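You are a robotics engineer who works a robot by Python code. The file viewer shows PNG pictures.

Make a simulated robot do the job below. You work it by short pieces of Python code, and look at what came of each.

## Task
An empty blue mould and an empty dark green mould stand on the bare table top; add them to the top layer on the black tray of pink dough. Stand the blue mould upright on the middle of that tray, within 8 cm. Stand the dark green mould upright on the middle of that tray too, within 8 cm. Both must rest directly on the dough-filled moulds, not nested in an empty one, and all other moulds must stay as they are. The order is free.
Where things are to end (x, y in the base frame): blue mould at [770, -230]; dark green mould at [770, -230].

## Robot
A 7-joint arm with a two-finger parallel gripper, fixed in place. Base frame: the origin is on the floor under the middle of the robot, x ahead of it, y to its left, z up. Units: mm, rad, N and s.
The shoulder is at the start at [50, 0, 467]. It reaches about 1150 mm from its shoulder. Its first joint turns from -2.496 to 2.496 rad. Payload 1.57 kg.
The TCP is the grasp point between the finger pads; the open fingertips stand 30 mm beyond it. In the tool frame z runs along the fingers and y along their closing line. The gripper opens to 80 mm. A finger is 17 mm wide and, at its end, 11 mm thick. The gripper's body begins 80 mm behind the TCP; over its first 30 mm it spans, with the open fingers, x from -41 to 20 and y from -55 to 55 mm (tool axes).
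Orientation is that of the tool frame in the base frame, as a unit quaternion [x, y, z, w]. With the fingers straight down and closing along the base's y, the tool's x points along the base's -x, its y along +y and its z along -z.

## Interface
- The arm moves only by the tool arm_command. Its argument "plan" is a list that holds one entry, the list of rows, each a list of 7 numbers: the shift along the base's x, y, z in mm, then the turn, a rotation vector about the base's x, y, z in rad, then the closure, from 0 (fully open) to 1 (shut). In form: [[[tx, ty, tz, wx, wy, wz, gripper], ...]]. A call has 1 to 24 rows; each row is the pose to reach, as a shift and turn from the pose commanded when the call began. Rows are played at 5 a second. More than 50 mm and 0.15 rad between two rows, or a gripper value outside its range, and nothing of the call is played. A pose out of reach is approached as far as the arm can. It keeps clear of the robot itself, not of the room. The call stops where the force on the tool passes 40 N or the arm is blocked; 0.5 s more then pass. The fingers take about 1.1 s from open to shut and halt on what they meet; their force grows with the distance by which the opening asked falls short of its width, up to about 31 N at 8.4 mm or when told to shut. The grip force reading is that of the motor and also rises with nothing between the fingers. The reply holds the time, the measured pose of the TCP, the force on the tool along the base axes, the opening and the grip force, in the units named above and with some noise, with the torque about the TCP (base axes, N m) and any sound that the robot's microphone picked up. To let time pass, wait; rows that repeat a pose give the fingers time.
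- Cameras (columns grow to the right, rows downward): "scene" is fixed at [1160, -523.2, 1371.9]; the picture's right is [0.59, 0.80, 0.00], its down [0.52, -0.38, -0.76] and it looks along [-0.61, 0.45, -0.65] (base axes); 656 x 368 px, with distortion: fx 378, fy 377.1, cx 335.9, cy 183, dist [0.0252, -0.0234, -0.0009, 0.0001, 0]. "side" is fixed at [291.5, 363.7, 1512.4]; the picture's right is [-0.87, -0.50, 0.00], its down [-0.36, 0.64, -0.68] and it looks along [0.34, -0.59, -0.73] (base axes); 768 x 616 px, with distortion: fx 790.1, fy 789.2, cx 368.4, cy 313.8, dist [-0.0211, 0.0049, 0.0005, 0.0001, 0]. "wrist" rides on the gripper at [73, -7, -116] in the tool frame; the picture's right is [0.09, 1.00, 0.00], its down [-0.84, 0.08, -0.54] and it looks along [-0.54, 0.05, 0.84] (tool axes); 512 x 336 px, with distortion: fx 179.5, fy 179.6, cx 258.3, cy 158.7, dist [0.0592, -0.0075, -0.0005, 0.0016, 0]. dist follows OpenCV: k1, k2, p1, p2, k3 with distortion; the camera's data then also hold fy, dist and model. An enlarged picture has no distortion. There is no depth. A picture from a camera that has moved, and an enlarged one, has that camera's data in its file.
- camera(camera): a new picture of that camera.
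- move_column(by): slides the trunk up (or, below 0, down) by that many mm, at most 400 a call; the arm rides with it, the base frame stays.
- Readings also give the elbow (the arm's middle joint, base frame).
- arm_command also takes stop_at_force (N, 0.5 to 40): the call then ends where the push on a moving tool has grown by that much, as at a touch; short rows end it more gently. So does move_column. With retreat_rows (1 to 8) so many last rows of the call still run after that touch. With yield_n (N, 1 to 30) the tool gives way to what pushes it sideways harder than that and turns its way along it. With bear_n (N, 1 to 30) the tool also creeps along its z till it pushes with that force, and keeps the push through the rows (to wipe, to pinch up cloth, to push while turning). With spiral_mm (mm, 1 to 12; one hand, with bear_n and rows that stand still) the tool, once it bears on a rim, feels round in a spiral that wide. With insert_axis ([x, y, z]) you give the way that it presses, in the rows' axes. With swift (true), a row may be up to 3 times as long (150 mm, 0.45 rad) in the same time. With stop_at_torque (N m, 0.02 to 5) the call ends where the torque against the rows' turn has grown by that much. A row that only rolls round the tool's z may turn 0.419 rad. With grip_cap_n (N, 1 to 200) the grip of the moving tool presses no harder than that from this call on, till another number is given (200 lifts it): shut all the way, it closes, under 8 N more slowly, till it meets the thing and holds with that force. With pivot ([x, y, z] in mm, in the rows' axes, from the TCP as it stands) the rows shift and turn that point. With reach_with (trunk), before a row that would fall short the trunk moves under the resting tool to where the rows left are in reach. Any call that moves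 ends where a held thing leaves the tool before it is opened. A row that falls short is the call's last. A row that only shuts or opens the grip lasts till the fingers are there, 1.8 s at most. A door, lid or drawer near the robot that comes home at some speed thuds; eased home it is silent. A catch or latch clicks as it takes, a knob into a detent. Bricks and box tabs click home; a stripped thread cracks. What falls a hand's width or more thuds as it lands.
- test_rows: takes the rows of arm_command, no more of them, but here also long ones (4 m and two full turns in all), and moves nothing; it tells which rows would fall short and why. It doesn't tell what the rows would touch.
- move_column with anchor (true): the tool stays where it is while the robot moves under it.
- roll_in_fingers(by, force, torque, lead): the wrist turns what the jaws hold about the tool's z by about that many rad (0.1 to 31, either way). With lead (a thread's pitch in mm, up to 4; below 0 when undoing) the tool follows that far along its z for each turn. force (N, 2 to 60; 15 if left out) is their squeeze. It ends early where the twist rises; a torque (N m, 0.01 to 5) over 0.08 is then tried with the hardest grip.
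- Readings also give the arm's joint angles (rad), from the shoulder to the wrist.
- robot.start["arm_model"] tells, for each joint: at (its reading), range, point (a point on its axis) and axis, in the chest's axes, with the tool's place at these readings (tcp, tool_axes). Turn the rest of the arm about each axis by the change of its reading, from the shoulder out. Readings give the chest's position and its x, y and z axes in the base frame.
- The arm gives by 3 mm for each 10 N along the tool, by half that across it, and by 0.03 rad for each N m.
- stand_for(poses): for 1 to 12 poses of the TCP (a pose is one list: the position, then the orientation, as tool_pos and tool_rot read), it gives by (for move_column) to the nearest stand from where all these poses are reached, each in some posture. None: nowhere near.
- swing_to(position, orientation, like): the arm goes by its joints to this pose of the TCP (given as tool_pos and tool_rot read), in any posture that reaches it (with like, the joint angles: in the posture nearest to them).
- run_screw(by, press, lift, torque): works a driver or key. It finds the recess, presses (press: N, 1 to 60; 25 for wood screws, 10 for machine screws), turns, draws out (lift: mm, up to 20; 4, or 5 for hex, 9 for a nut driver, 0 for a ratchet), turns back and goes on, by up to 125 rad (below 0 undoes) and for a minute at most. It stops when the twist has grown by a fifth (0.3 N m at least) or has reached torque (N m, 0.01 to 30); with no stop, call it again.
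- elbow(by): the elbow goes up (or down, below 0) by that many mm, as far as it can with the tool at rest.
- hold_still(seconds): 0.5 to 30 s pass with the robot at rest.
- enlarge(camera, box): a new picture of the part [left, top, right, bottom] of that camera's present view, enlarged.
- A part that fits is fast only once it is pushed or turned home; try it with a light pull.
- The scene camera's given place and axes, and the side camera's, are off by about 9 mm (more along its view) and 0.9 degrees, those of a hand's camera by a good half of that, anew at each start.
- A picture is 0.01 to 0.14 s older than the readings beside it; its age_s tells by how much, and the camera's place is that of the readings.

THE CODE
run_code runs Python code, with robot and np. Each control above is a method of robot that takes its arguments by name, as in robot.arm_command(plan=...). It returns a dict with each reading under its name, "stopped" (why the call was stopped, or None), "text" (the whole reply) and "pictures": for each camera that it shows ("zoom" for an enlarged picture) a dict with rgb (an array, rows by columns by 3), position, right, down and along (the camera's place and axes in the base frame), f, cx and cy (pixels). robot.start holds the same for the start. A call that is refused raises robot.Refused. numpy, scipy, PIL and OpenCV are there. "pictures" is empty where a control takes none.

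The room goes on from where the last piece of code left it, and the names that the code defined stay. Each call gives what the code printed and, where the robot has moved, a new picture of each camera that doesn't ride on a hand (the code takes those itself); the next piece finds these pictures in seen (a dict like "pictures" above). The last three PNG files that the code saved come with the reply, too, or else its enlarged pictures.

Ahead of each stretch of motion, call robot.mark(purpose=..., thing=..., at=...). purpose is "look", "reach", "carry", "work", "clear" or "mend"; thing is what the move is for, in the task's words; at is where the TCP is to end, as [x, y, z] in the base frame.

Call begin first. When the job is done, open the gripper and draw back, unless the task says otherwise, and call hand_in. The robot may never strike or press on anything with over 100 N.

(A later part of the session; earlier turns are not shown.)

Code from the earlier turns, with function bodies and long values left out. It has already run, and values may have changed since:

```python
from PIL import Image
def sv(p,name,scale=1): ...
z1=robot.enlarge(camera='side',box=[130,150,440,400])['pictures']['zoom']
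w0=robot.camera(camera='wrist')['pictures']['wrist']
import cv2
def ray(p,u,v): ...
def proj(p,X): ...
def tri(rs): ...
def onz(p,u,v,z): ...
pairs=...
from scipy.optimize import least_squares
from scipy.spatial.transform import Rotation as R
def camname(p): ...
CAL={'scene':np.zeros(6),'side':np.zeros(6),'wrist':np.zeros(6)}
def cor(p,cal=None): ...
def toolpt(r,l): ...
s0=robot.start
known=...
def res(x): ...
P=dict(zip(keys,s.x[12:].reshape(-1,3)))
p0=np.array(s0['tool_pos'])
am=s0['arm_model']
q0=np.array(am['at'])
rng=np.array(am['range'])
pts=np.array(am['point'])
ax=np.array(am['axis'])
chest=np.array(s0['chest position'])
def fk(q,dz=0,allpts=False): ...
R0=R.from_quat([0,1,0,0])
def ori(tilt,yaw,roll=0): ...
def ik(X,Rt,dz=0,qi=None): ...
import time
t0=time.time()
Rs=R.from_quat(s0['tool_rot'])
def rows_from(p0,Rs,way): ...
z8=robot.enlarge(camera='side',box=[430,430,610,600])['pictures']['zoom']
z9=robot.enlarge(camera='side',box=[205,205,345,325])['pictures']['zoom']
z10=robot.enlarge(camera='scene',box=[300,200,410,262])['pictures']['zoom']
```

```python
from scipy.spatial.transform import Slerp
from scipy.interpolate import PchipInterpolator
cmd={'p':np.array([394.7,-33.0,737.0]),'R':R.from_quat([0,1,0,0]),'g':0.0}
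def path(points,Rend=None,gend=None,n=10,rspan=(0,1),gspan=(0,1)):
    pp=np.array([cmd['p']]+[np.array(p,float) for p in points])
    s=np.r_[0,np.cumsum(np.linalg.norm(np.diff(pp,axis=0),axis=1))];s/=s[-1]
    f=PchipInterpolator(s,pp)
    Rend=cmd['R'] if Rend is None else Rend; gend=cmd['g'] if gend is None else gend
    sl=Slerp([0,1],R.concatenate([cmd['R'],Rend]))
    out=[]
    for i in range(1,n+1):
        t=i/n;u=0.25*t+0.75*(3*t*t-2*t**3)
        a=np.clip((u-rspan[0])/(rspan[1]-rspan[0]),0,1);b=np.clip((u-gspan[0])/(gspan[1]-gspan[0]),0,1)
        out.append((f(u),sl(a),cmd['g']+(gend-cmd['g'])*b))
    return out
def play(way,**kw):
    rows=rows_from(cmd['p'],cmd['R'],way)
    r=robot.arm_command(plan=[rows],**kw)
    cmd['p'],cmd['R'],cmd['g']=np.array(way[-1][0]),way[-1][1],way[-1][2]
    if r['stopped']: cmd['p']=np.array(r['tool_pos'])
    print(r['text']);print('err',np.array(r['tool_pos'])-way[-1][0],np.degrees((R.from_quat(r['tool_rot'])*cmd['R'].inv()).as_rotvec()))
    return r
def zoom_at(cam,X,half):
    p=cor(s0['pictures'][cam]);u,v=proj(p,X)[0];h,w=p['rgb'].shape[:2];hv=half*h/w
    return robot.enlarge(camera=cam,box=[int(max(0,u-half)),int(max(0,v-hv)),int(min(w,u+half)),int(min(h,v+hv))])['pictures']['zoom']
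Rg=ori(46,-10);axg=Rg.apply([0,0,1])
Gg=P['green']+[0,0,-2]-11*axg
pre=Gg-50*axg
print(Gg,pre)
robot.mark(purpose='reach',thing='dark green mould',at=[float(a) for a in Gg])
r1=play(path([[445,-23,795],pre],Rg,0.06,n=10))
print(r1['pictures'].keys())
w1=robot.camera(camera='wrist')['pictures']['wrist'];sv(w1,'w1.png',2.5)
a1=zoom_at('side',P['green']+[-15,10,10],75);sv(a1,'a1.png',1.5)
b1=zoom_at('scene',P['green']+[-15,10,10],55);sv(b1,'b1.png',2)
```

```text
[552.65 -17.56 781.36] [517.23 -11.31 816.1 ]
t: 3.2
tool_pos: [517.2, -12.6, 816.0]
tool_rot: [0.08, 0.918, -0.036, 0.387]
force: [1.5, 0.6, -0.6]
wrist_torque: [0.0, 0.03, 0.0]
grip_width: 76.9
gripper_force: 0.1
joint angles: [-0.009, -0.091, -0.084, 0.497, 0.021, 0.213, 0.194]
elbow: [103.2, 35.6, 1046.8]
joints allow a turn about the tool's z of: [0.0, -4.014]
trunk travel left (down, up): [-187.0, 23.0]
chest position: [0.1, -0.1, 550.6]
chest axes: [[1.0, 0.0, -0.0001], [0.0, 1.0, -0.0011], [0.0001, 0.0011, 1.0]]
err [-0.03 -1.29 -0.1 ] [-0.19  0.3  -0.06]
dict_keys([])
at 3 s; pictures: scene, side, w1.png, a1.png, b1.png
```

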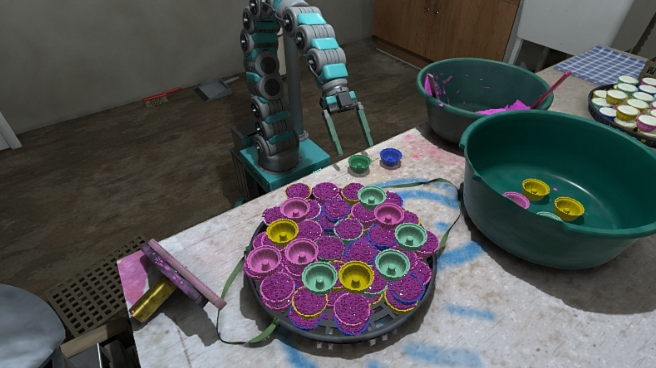

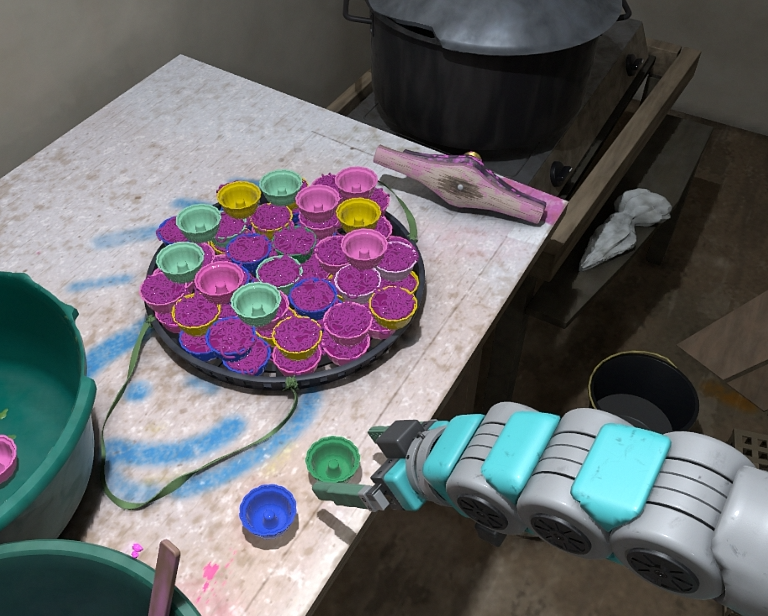

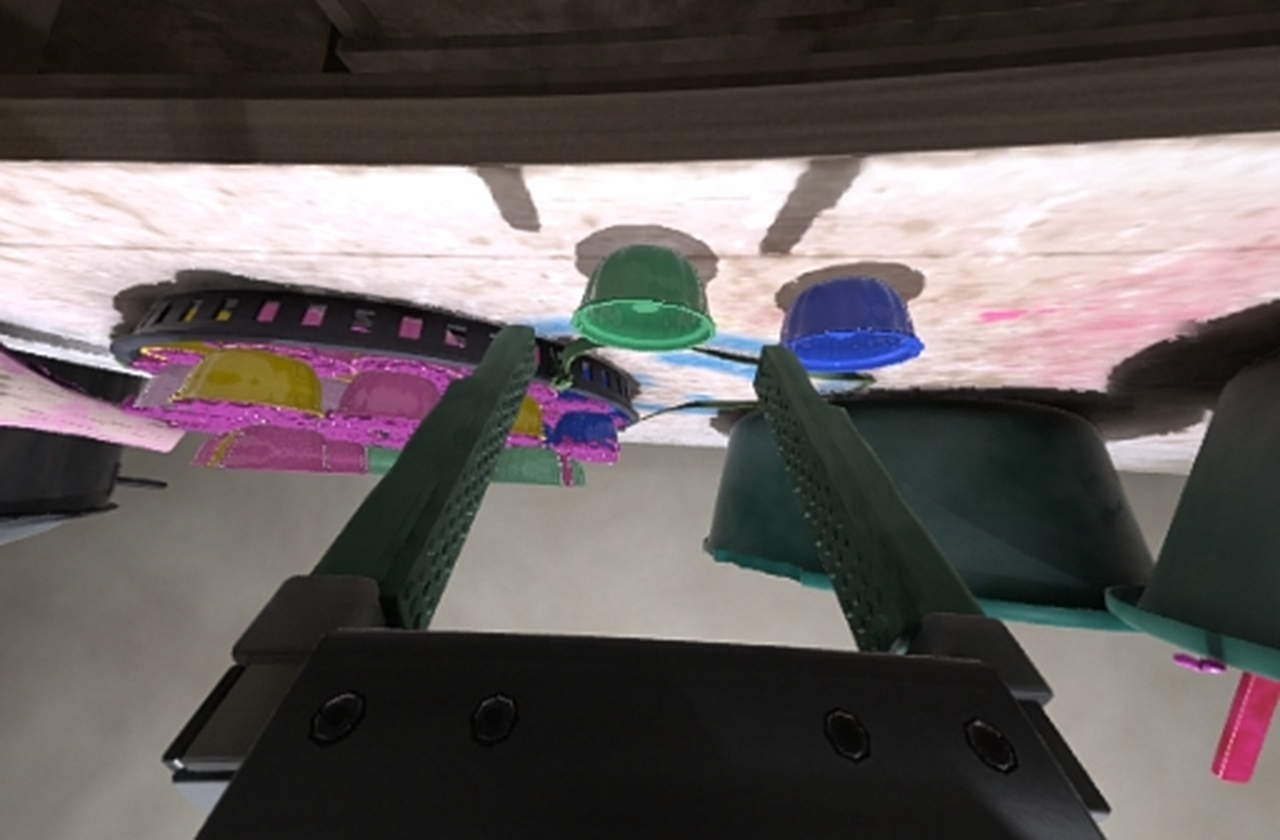

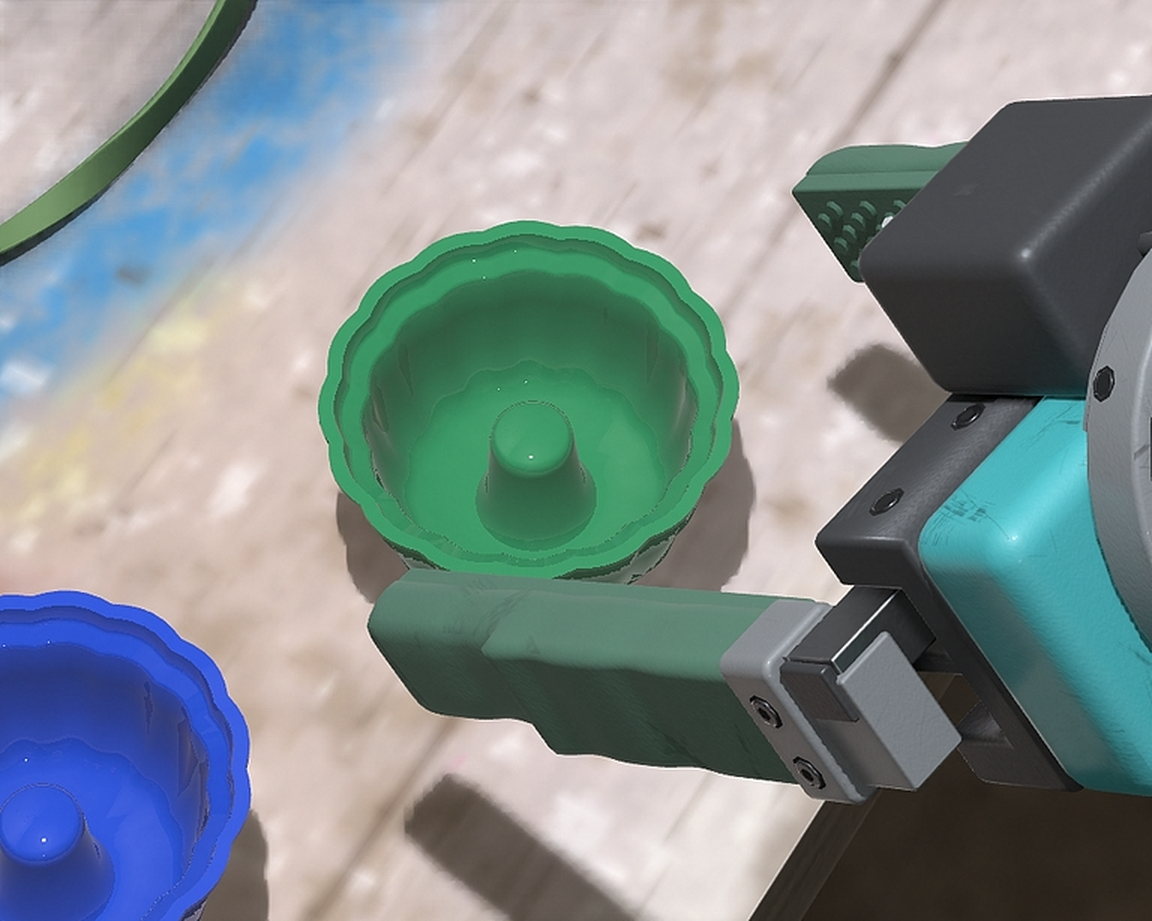

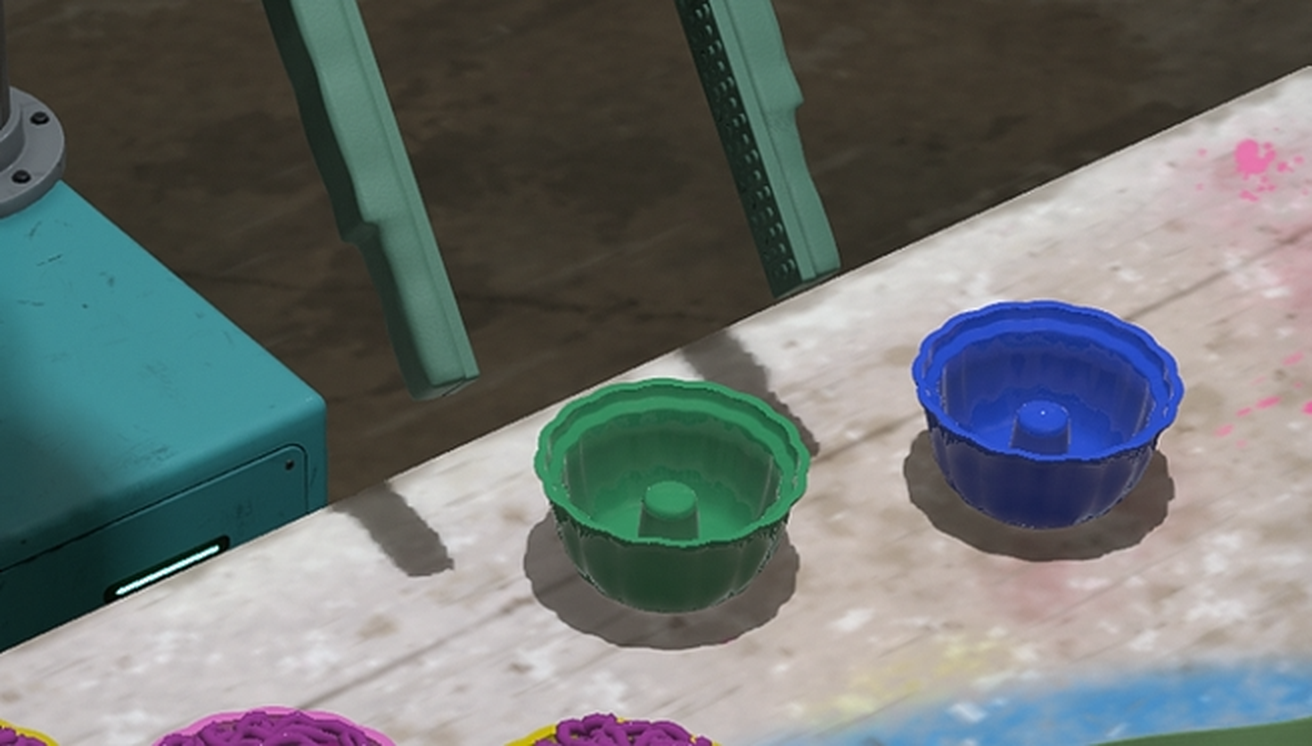

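```python
def px(u,v,s): return ((u+0.5)/s-0.5,(v+0.5)/s-0.5)
hw=76.9/2
known+= [(a1,*px(792,191,1.5),toolpt(r1,[-8.5,-hw,30])),(a1,*px(851,281,1.5),toolpt(r1,[8.5,-hw,30])),(a1,*px(409,570,1.5),toolpt(r1,[-8.5,hw,30])),
 (b1,*px(480,376,2),toolpt(r1,[-8.5,-hw,30])),(b1,*px(802,282,2),toolpt(r1,[-8.5,hw,30])),(b1,*px(776,298,2),toolpt(r1,[8.5,hw,30])),
 (w1,*px(533,326,2.5),toolpt(r1,[8.5,-hw,30])),(w1,*px(763,346,2.5),toolpt(r1,[8.5,hw,30]))]
def show_known():
    for p,u,v,X in known:
        o,d=ray(cor(p),u,v);e=(X-o)-d*((X-o)@d);print(camname(p),e)
show_known()
pairs['green']=pairs['green']+((w1,*px(644,323,2.5)),)
def BA():
    global P
    keys=list(pairs)
    def res(x):
        cal={'scene':x[:6],'side':x[6:12],'wrist':x[12:18]}
        out=[]
        for c in (x[:6],x[6:12]): out+=list(c[:3]/[5,5,9])+list(c[3:]/0.009)
        out+=list(x[12:15]/[3,3,5])+list(x[15:18]/0.005)
        Xs=dict(zip(keys,x[18:].reshape(-1,3)))
        for k in keys:
            for p,u,v in pairs[k]:
                o,d=ray(cor(p,cal),u,v);out+=list(np.cross(Xs[k]-o,d)/(1.5 if camname(p)=='wrist' else 0.6))
        for p,u,v,X in known:
            o,d=ray(cor(p,cal),u,v);out+=list(np.cross(X-o,d)/1.0)
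        ez=np.array([Xs[k][2] for k in keys if k.startswith('e_')]);out+=list((ez-ez.mean())/0.7)
        out.append((Xs['green'][2]-Xs['blue'][2])/0.3)
        return np.array(out)
    x0=np.concatenate([CAL['scene'],CAL['side'],CAL['wrist']]+[P[k] for k in keys])
    s=least_squares(res,x0,x_scale='jac')
    CAL['scene']=s.x[:6];CAL['side']=s.x[6:12];CAL['wrist']=s.x[12:18]
    P.update(dict(zip(keys,s.x[18:].reshape(-1,3))))
    print('cost',s.cost,{k:(c[:3],np.degrees(c[3:])) for k,c in CAL.items()})
    P['e_mintD']=onz(cor(z1),313,367,P['e_pinkC'][2])
    for k in P: print(k,P[k])
BA();show_known()
def circ(c,r,n=48):
    a=np.linspace(0,2*np.pi,n);return np.array(c)+np.stack([r*np.cos(a),r*np.sin(a),0*a],1)
def overlay(p,curves,name,s=2):
    im=np.ascontiguousarray(cv2.resize(p['rgb'],None,fx=s,fy=s,interpolation=cv2.INTER_CUBIC))
    for c in curves:
        uv=(proj(cor(p),c)+0.5)*s-0.5
        cv2.polylines(im,[np.round(uv*8).astype(np.int32)],False,(255,40,0),1,cv2.LINE_AA,3)
    Image.fromarray(im).save(name)
wz=robot.enlarge(camera='wrist',box=[195,70,385,175])['pictures']['zoom']
cs=[circ(P[k],30) for k in ('green','blue')]+[circ(P[k]-[0,0,31.5],17) for k in ('green','blue')]
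overlay(wz,cs,'o1.png',2.5);overlay(b1,cs,'o2.png',2)
```

```text
scene [-0.24 -0.82 -0.39]
scene [-0.74 -0.83  0.19]
scene [0.36 1.   0.28]
side [-0.12  0.72 -0.41]
side [ 0.41 -0.33  0.19]
side [-0.11 -1.28  0.71]
side [-0.99 -1.3   0.43]
side [-0.93 -3.54  1.35]
scene [-0.63 -0.64  0.15]
scene [-1.4  -2.   -0.44]
scene [-1.8  -2.81 -0.77]
wrist [-1.36 -0.33 -3.31]
wrist [-0.8  -4.42 -4.14]
cost 13.772192467907324 {'scene': (array([-8.7 , -0.29, 13.91]), array([-0.24, -0.23,  0.22])), 'side': (array([ 1.77, -2.21,  5.03]), array([-0.23, -0.32,  0.19])), 'wrist': (array([-2.01, -4.08,  5.65]), array([ 0.07, -0.05, -0.03]))}
green [559.55 -20.8  775.68]
blue [586.08  63.85 775.7 ]
green_post [559.9  -21.09 766.99]
blue_post [586.08  63.28 766.06]
e_yellowA [ 862.34 -276.86  841.31]
e_mintA [ 827.88 -326.21  841.04]
e_pinkA [ 766.02 -321.81  841.07]
e_yellowB [ 703.93 -324.4   841.31]
e_pinkB [ 666.28 -273.73  841.14]
e_mintB [ 879.66 -211.88  841.08]
e_mintC [ 852.88 -141.25  840.95]
e_pinkC [ 788.54 -135.97  841.2 ]
f_mint [ 751.57 -205.31  809.72]
f_blue1 [ 810.99 -221.89  808.84]
f_green [ 767.34 -263.43  809.73]
f_blue2 [ 692.16 -191.66  810.45]
e_mintD [ 728.92 -128.42  841.2 ]
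scene [ 0.1  -0.2  -0.27]
scene [-0.5  -0.31  0.32]
scene [ 0.8   1.21 -0.08]
side [-0.19  1.05 -0.59]
side [-0.08  0.67 -0.29]
side [ 0.99 -0.01  0.35]
side [-0.01 -0.08  0.04]
side [-0.15 -1.6   0.71]
scene [0.26 0.63 0.25]
scene [-0.45 -0.31  0.18]
scene [-0.89 -1.19 -0.2 ]
wrist [ 0.01  0.3  -0.3 ]
wrist [-0.13 -0.75 -0.67]
at 3 s; pictures: o1.png, o2.png
```

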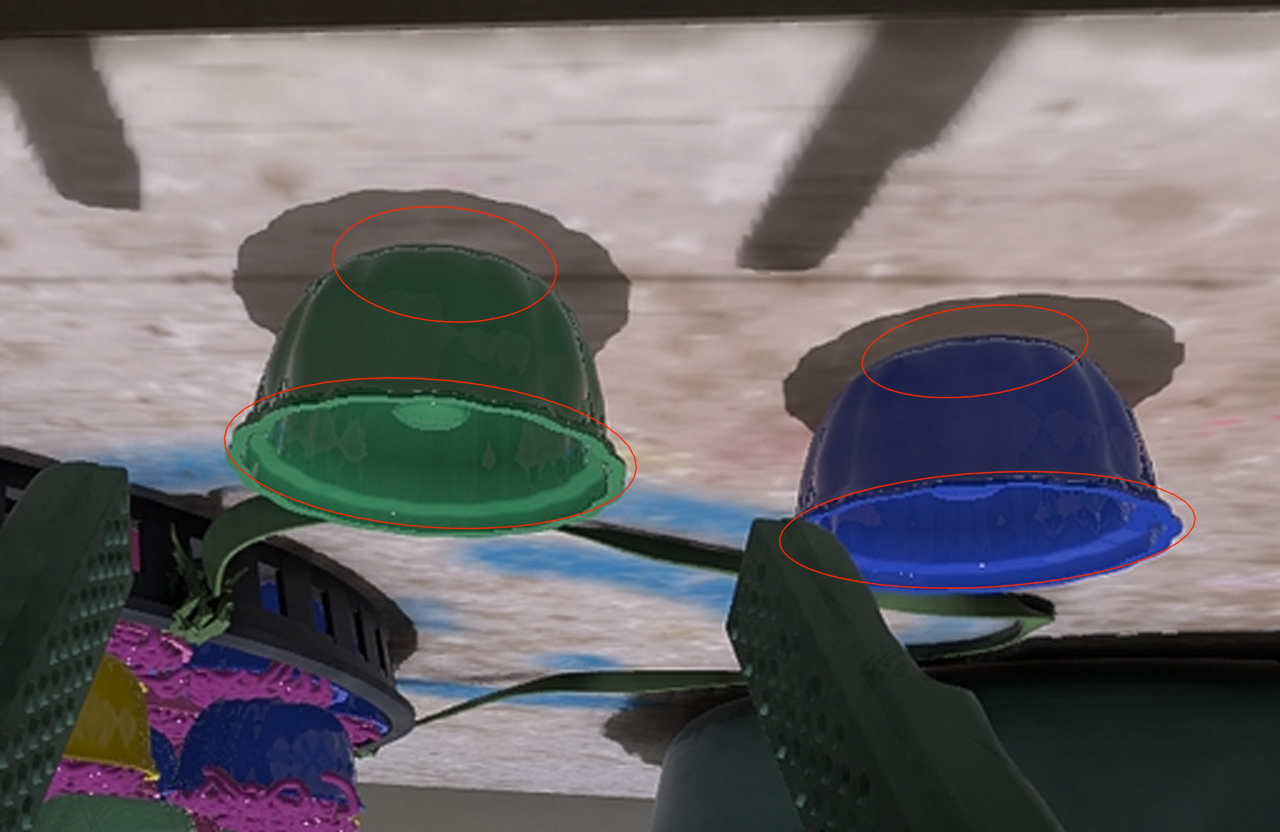

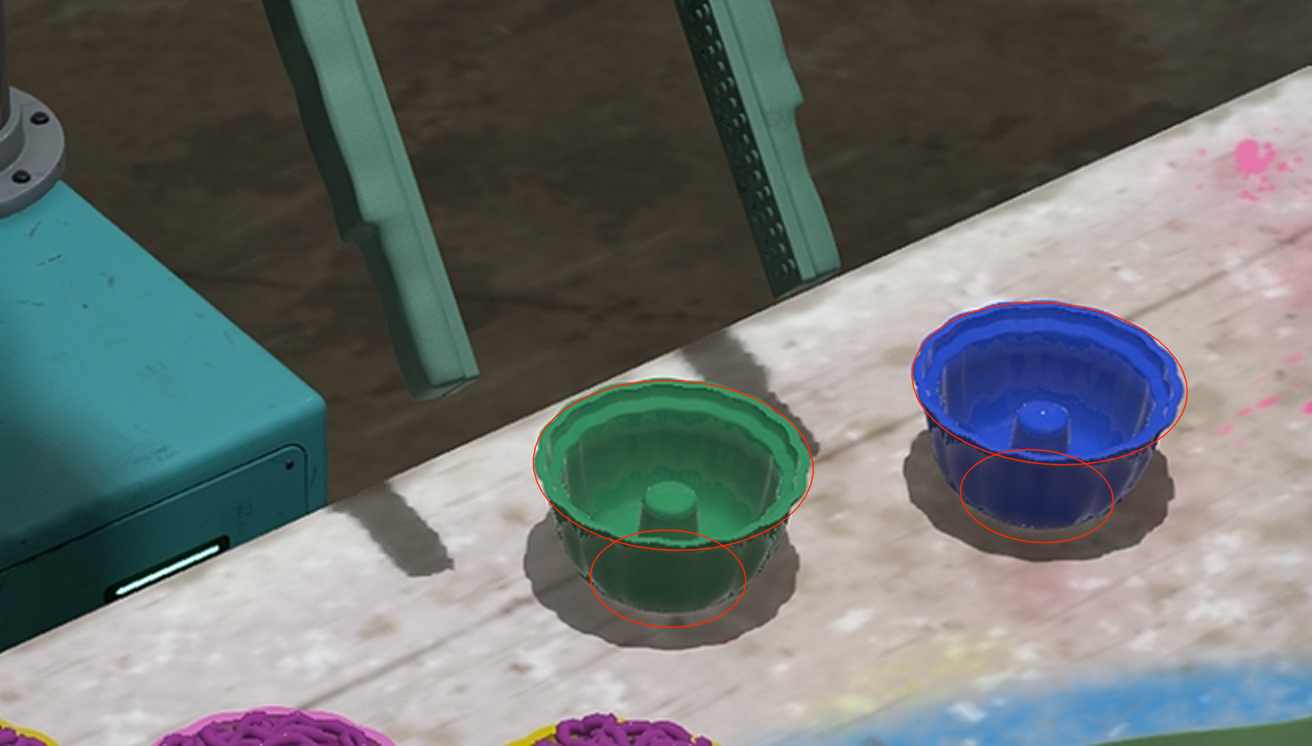

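```python
cmd['p']=cmd['p']+[0,-1.0,0]
Gg=P['green']+[0,0,-1.5]-11*axg
robot.mark(purpose='reach',thing='dark green mould',at=[float(a) for a in Gg])
way=path([Gg],n=6)
way+=[(Gg,Rg,1.0)]
r2=play(way,grip_cap_n=10)
w2=robot.enlarge(camera='wrist',box=[165,80,355,205])['pictures']['zoom'];sv(w2,'w2.png',2.5)
a2=zoom_at('side',P['green']+[-15,10,10],75);overlay(a2,[circ(P[k],29.5) for k in ('green','blue')],'a2.png',1.5)
b2=zoom_at('scene',P['green']+[-15,10,10],55);overlay(b2,[circ(P[k],29.5) for k in ('green','blue')],'b2.png',2)
```

```text
t: 6.5
tool_pos: [552.0, -19.2, 782.2]
tool_rot: [0.082, 0.917, -0.037, 0.388]
force: [0.7, 0.8, 0.5]
wrist_torque: [0.03, -0.02, 0.01]
grip_width: 57.1
gripper_force: 9.0
joint angles: [0.009, -0.059, -0.08, 0.504, 0.019, 0.171, 0.192]
elbow: [145.4, 35.4, 1037.0]
joints allow a turn about the tool's z of: [0.349, -4.014]
trunk travel left (down, up): [-187.0, 23.0]
chest position: [0.2, -0.1, 550.7]
chest axes: [[1.0, 0.0, -0.0003], [0.0, 1.0, -0.0011], [0.0003, 0.0011, 1.0]]
err [0.24 0.22 0.38] [-0.22  0.15 -0.32]
at 7 s; pictures: scene, side, w2.png, a2.png, b2.png
```

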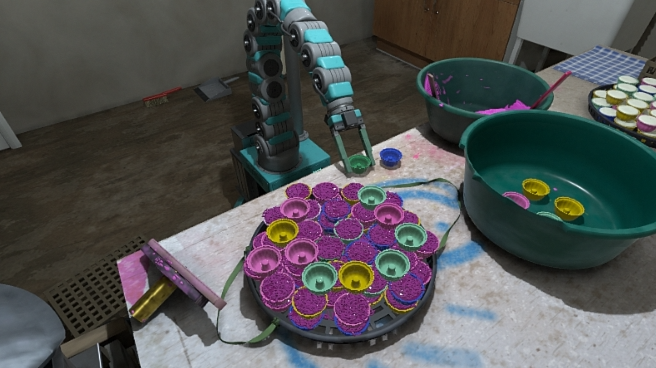

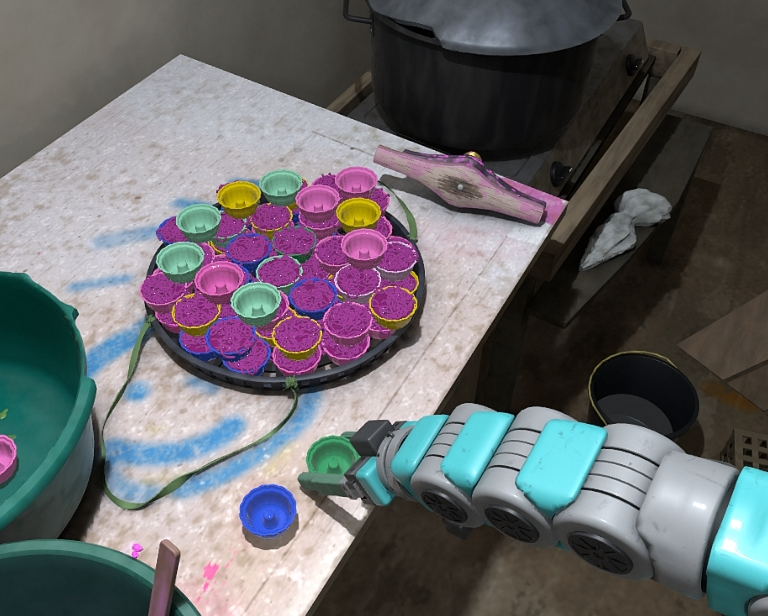

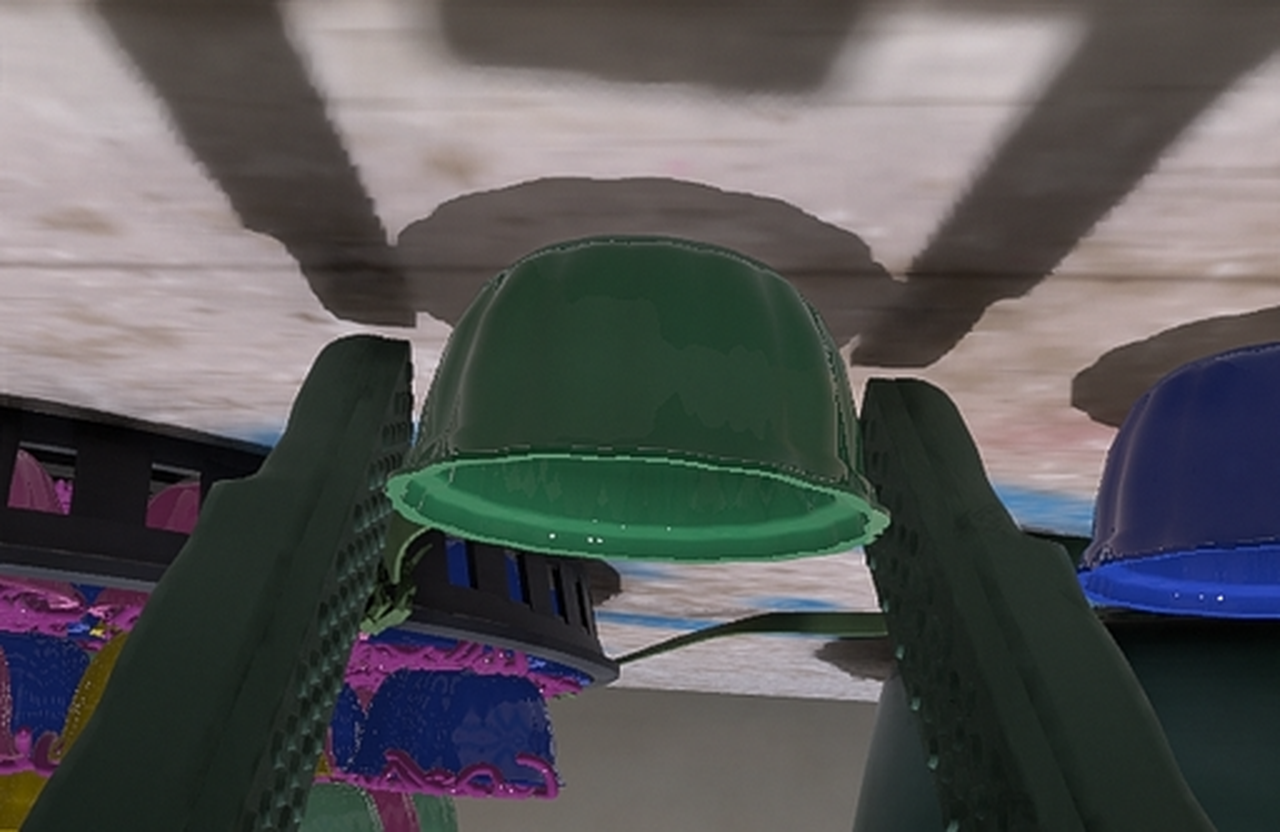

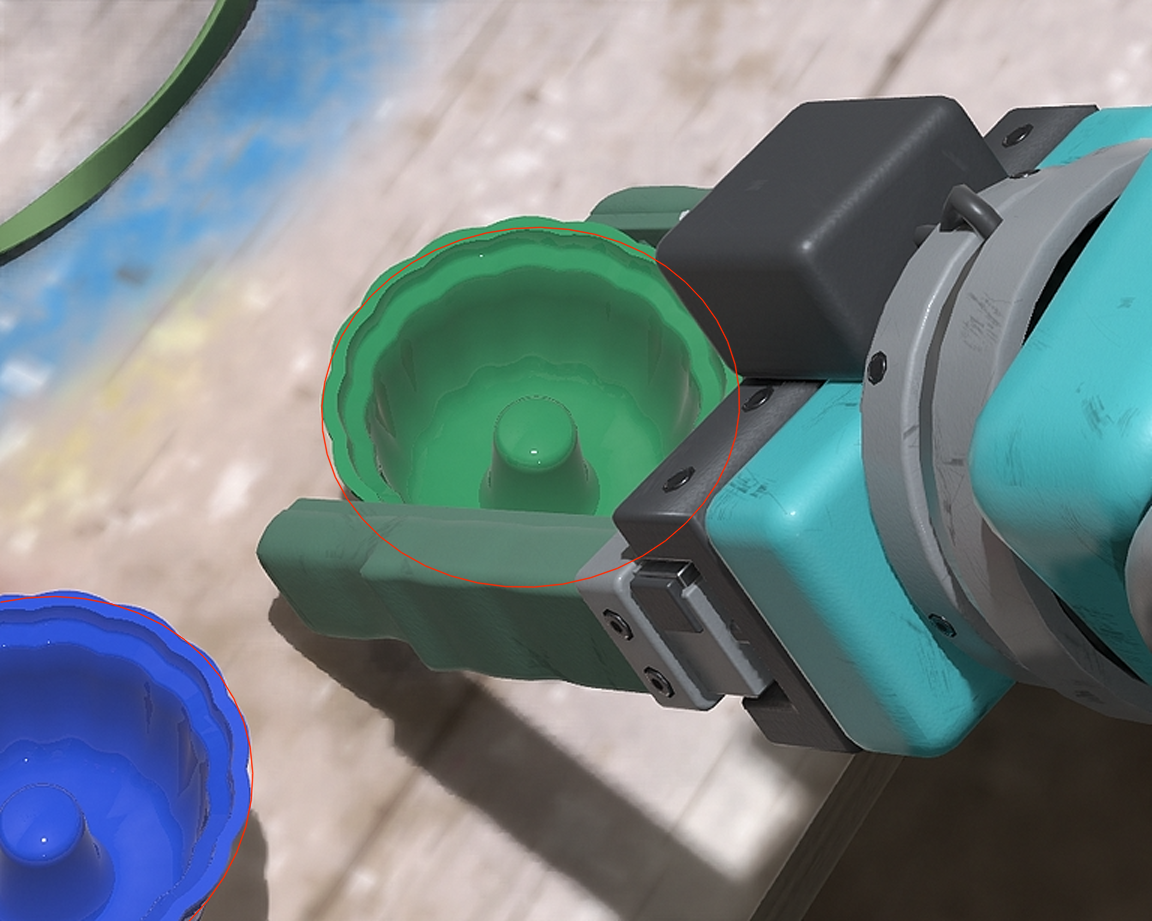

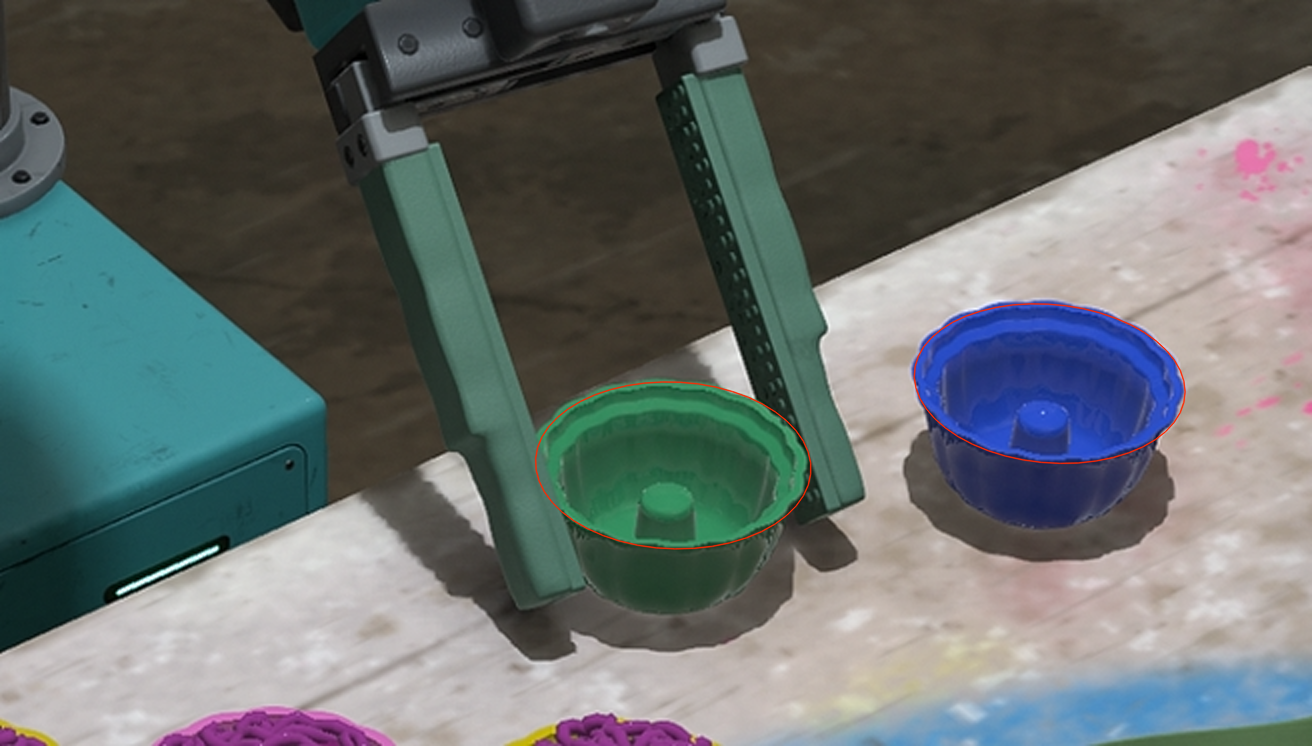

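```python
offg=Rg.inv().apply(P['green']-Gg)
Rp=ori(46,-16)
Tg=np.array([810,-222.5,841.1]);Pg=Tg-Rp.apply(offg);print(offg,Pg)
way=path([Gg+[2,-3,45],[590,-60,880],[690,-145,900],[780,-206,892],Pg+[0,0,24]],Rp,None,n=20,rspan=(0.15,0.85))
t=robot.test_rows(plan=[rows_from(cmd['p'],cmd['R'],way)])['text'];print(t)
if 'every row' in t:
    robot.mark(purpose='carry',thing='dark green mould',at=[float(a) for a in Pg])
    r3=play(way)
    c=toolpt(r3,offg)
    w3=robot.enlarge(camera='wrist',box=[150,70,370,215])['pictures']['zoom'];overlay(w3,[circ(c,29.5)],'w3.png',2.5)
    a3=zoom_at('side',Tg,85);overlay(a3,[circ(c,29.5)],'a3.png',1.5)
    b3=zoom_at('scene',Tg+[0,0,10],75);overlay(b3,[circ(c,29.5)],'b3.png',2)
```

```text
[-1.08 -0.    9.96] [ 802.39 -220.32  847.24]
every row is in reach
t: 11.7
tool_pos: [803.7, -219.7, 872.8]
tool_rot: [0.127, 0.911, -0.055, 0.388]
force: [-0.3, -0.5, -0.5]
wrist_torque: [0.01, 0.0, 0.0]
grip_width: 57.1
gripper_force: 8.5
joint angles: [0.176, 0.251, 0.058, 0.073, -0.08, 0.428, -0.024]
elbow: [403.7, -103.1, 972.6]
joints allow a turn about the tool's z of: [3.142, -3.142]
trunk travel left (down, up): [-187.0, 23.0]
chest position: [0.8, 0.3, 551.4]
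chest axes: [[1.0, 0.0, -0.0024], [0.0, 1.0, -0.0001], [0.0024, 0.0001, 1.0]]
err [1.31 0.62 1.56] [-0.13 -0.12  0.09]
at 12 s; pictures: scene, side, w3.png, a3.png, b3.png
```

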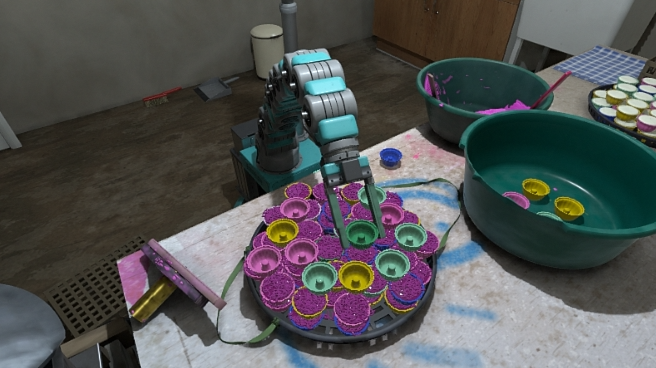

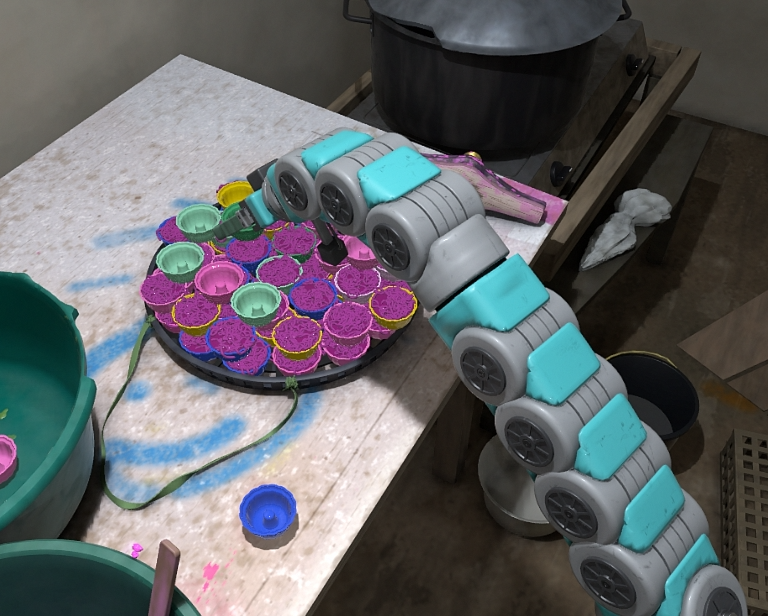

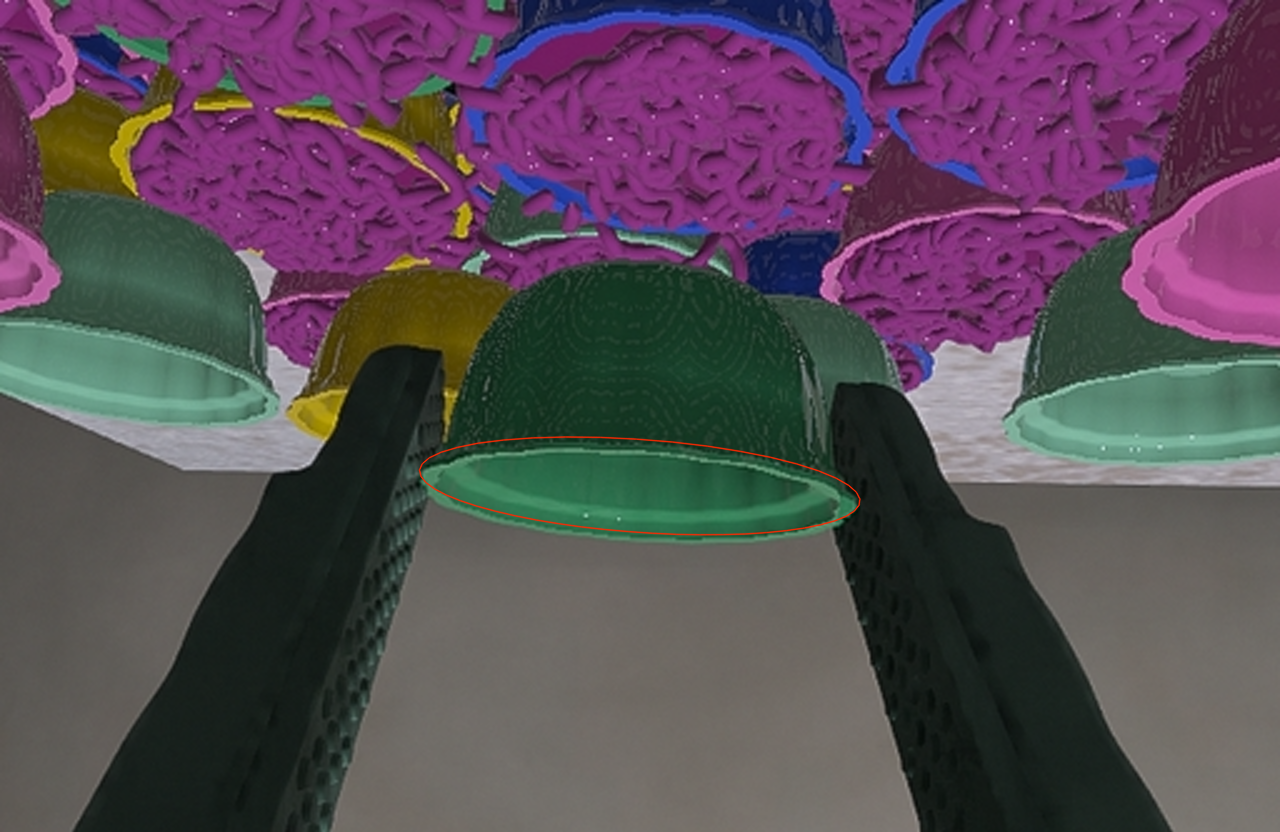

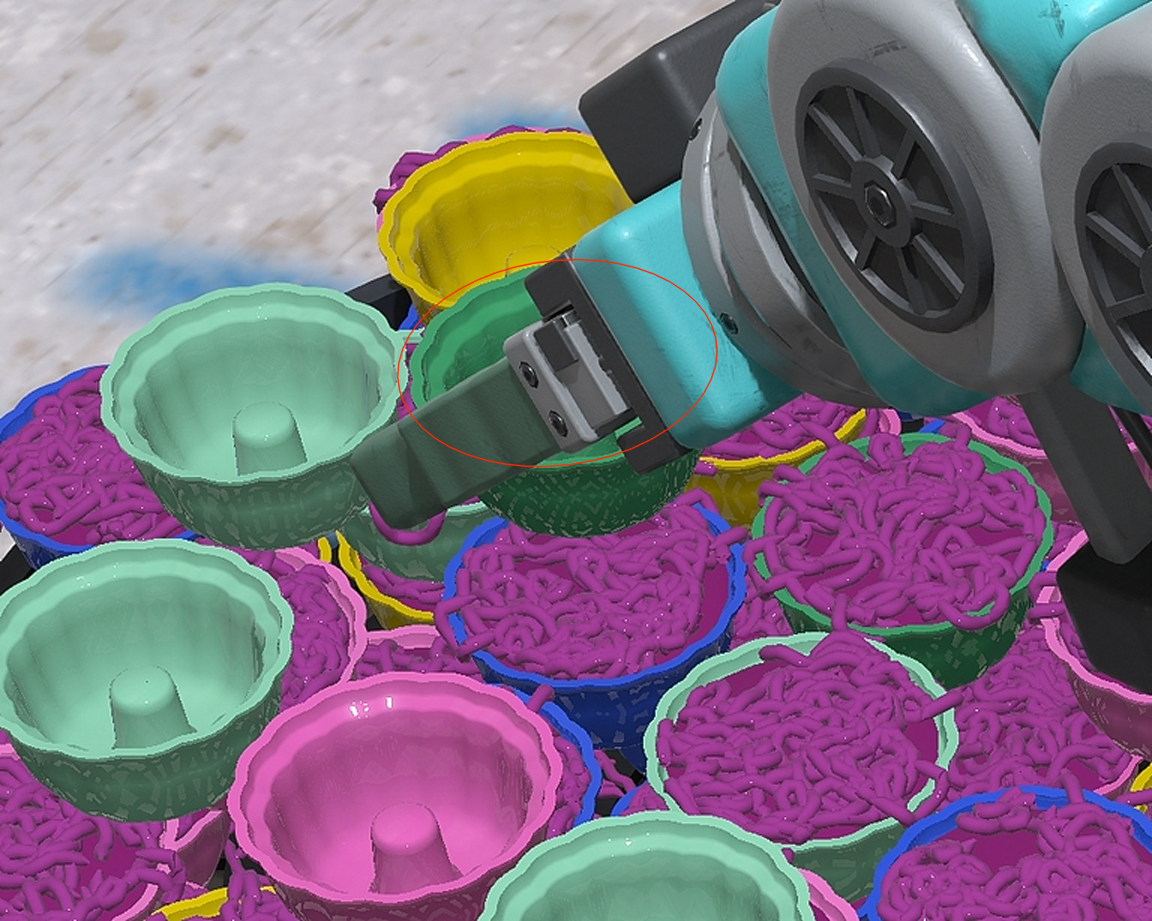

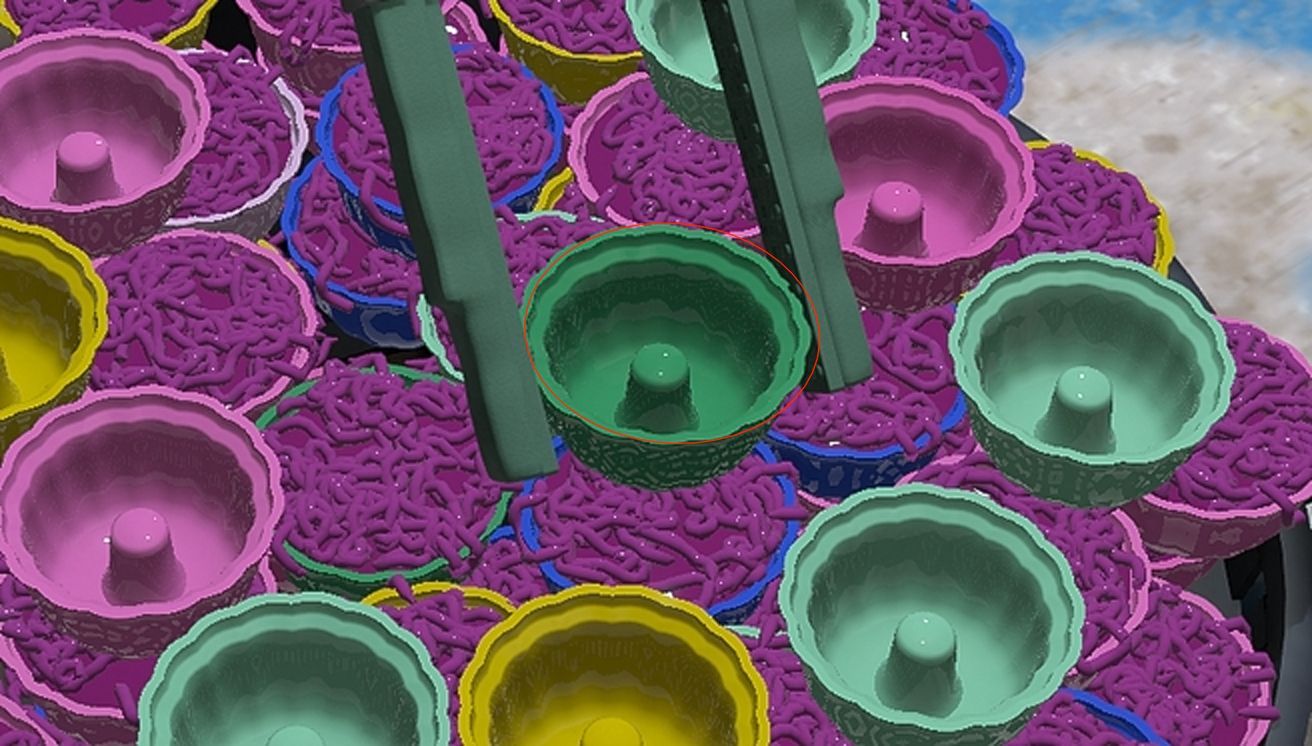

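```python
robot.mark(purpose='carry',thing='dark green mould',at=[float(a) for a in Pg])
way=[(Pg+[0,0,h],Rp,1.0) for h in (19,14,9.5,6,3.5,1.5,0,-1.5,-3)]
r4=play(way,stop_at_force=2.5)
c=toolpt(r4,offg);print(c)
w4=robot.enlarge(camera='wrist',box=[150,70,370,215])['pictures']['zoom'];overlay(w4,[circ(c,29.5)],'w3.png',2.5)
a4=zoom_at('side',Tg,85);overlay(a4,[circ(c,29.5)],'a3.png',1.5)
b4=zoom_at('scene',Tg+[0,0,10],75);overlay(b4,[circ(c,29.5)],'b3.png',2)
```

```text
t: 14.2
tool_pos: [801.9, -219.1, 848.2]
tool_rot: [0.127, 0.913, -0.053, 0.385]
force: [0.2, 0.4, 0.2]
wrist_torque: [-0.03, -0.02, -0.04]
grip_width: 57.1
gripper_force: 8.9
joint angles: [0.178, 0.236, 0.061, 0.119, -0.087, 0.386, -0.016]
elbow: [399.6, -101.8, 975.8]
joints allow a turn about the tool's z of: [2.967, -2.967]
trunk travel left (down, up): [-186.0, 24.0]
chest position: [0.8, 0.3, 551.4]
chest axes: [[1.0, 0.0, -0.0023], [0.0, 1.0, -0.0002], [0.0023, 0.0002, 1.0]]
stopped in row 9: the force on the tool changed by as much as was asked; the commanded pose now lies on the row's line, as far along as the tool got
err [-0.49  1.22  3.96] [0.13 0.25 0.19]
[ 809.49 -221.24  842.02]
at 14 s; pictures: scene, side, w3.png, a3.png, b3.png
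```

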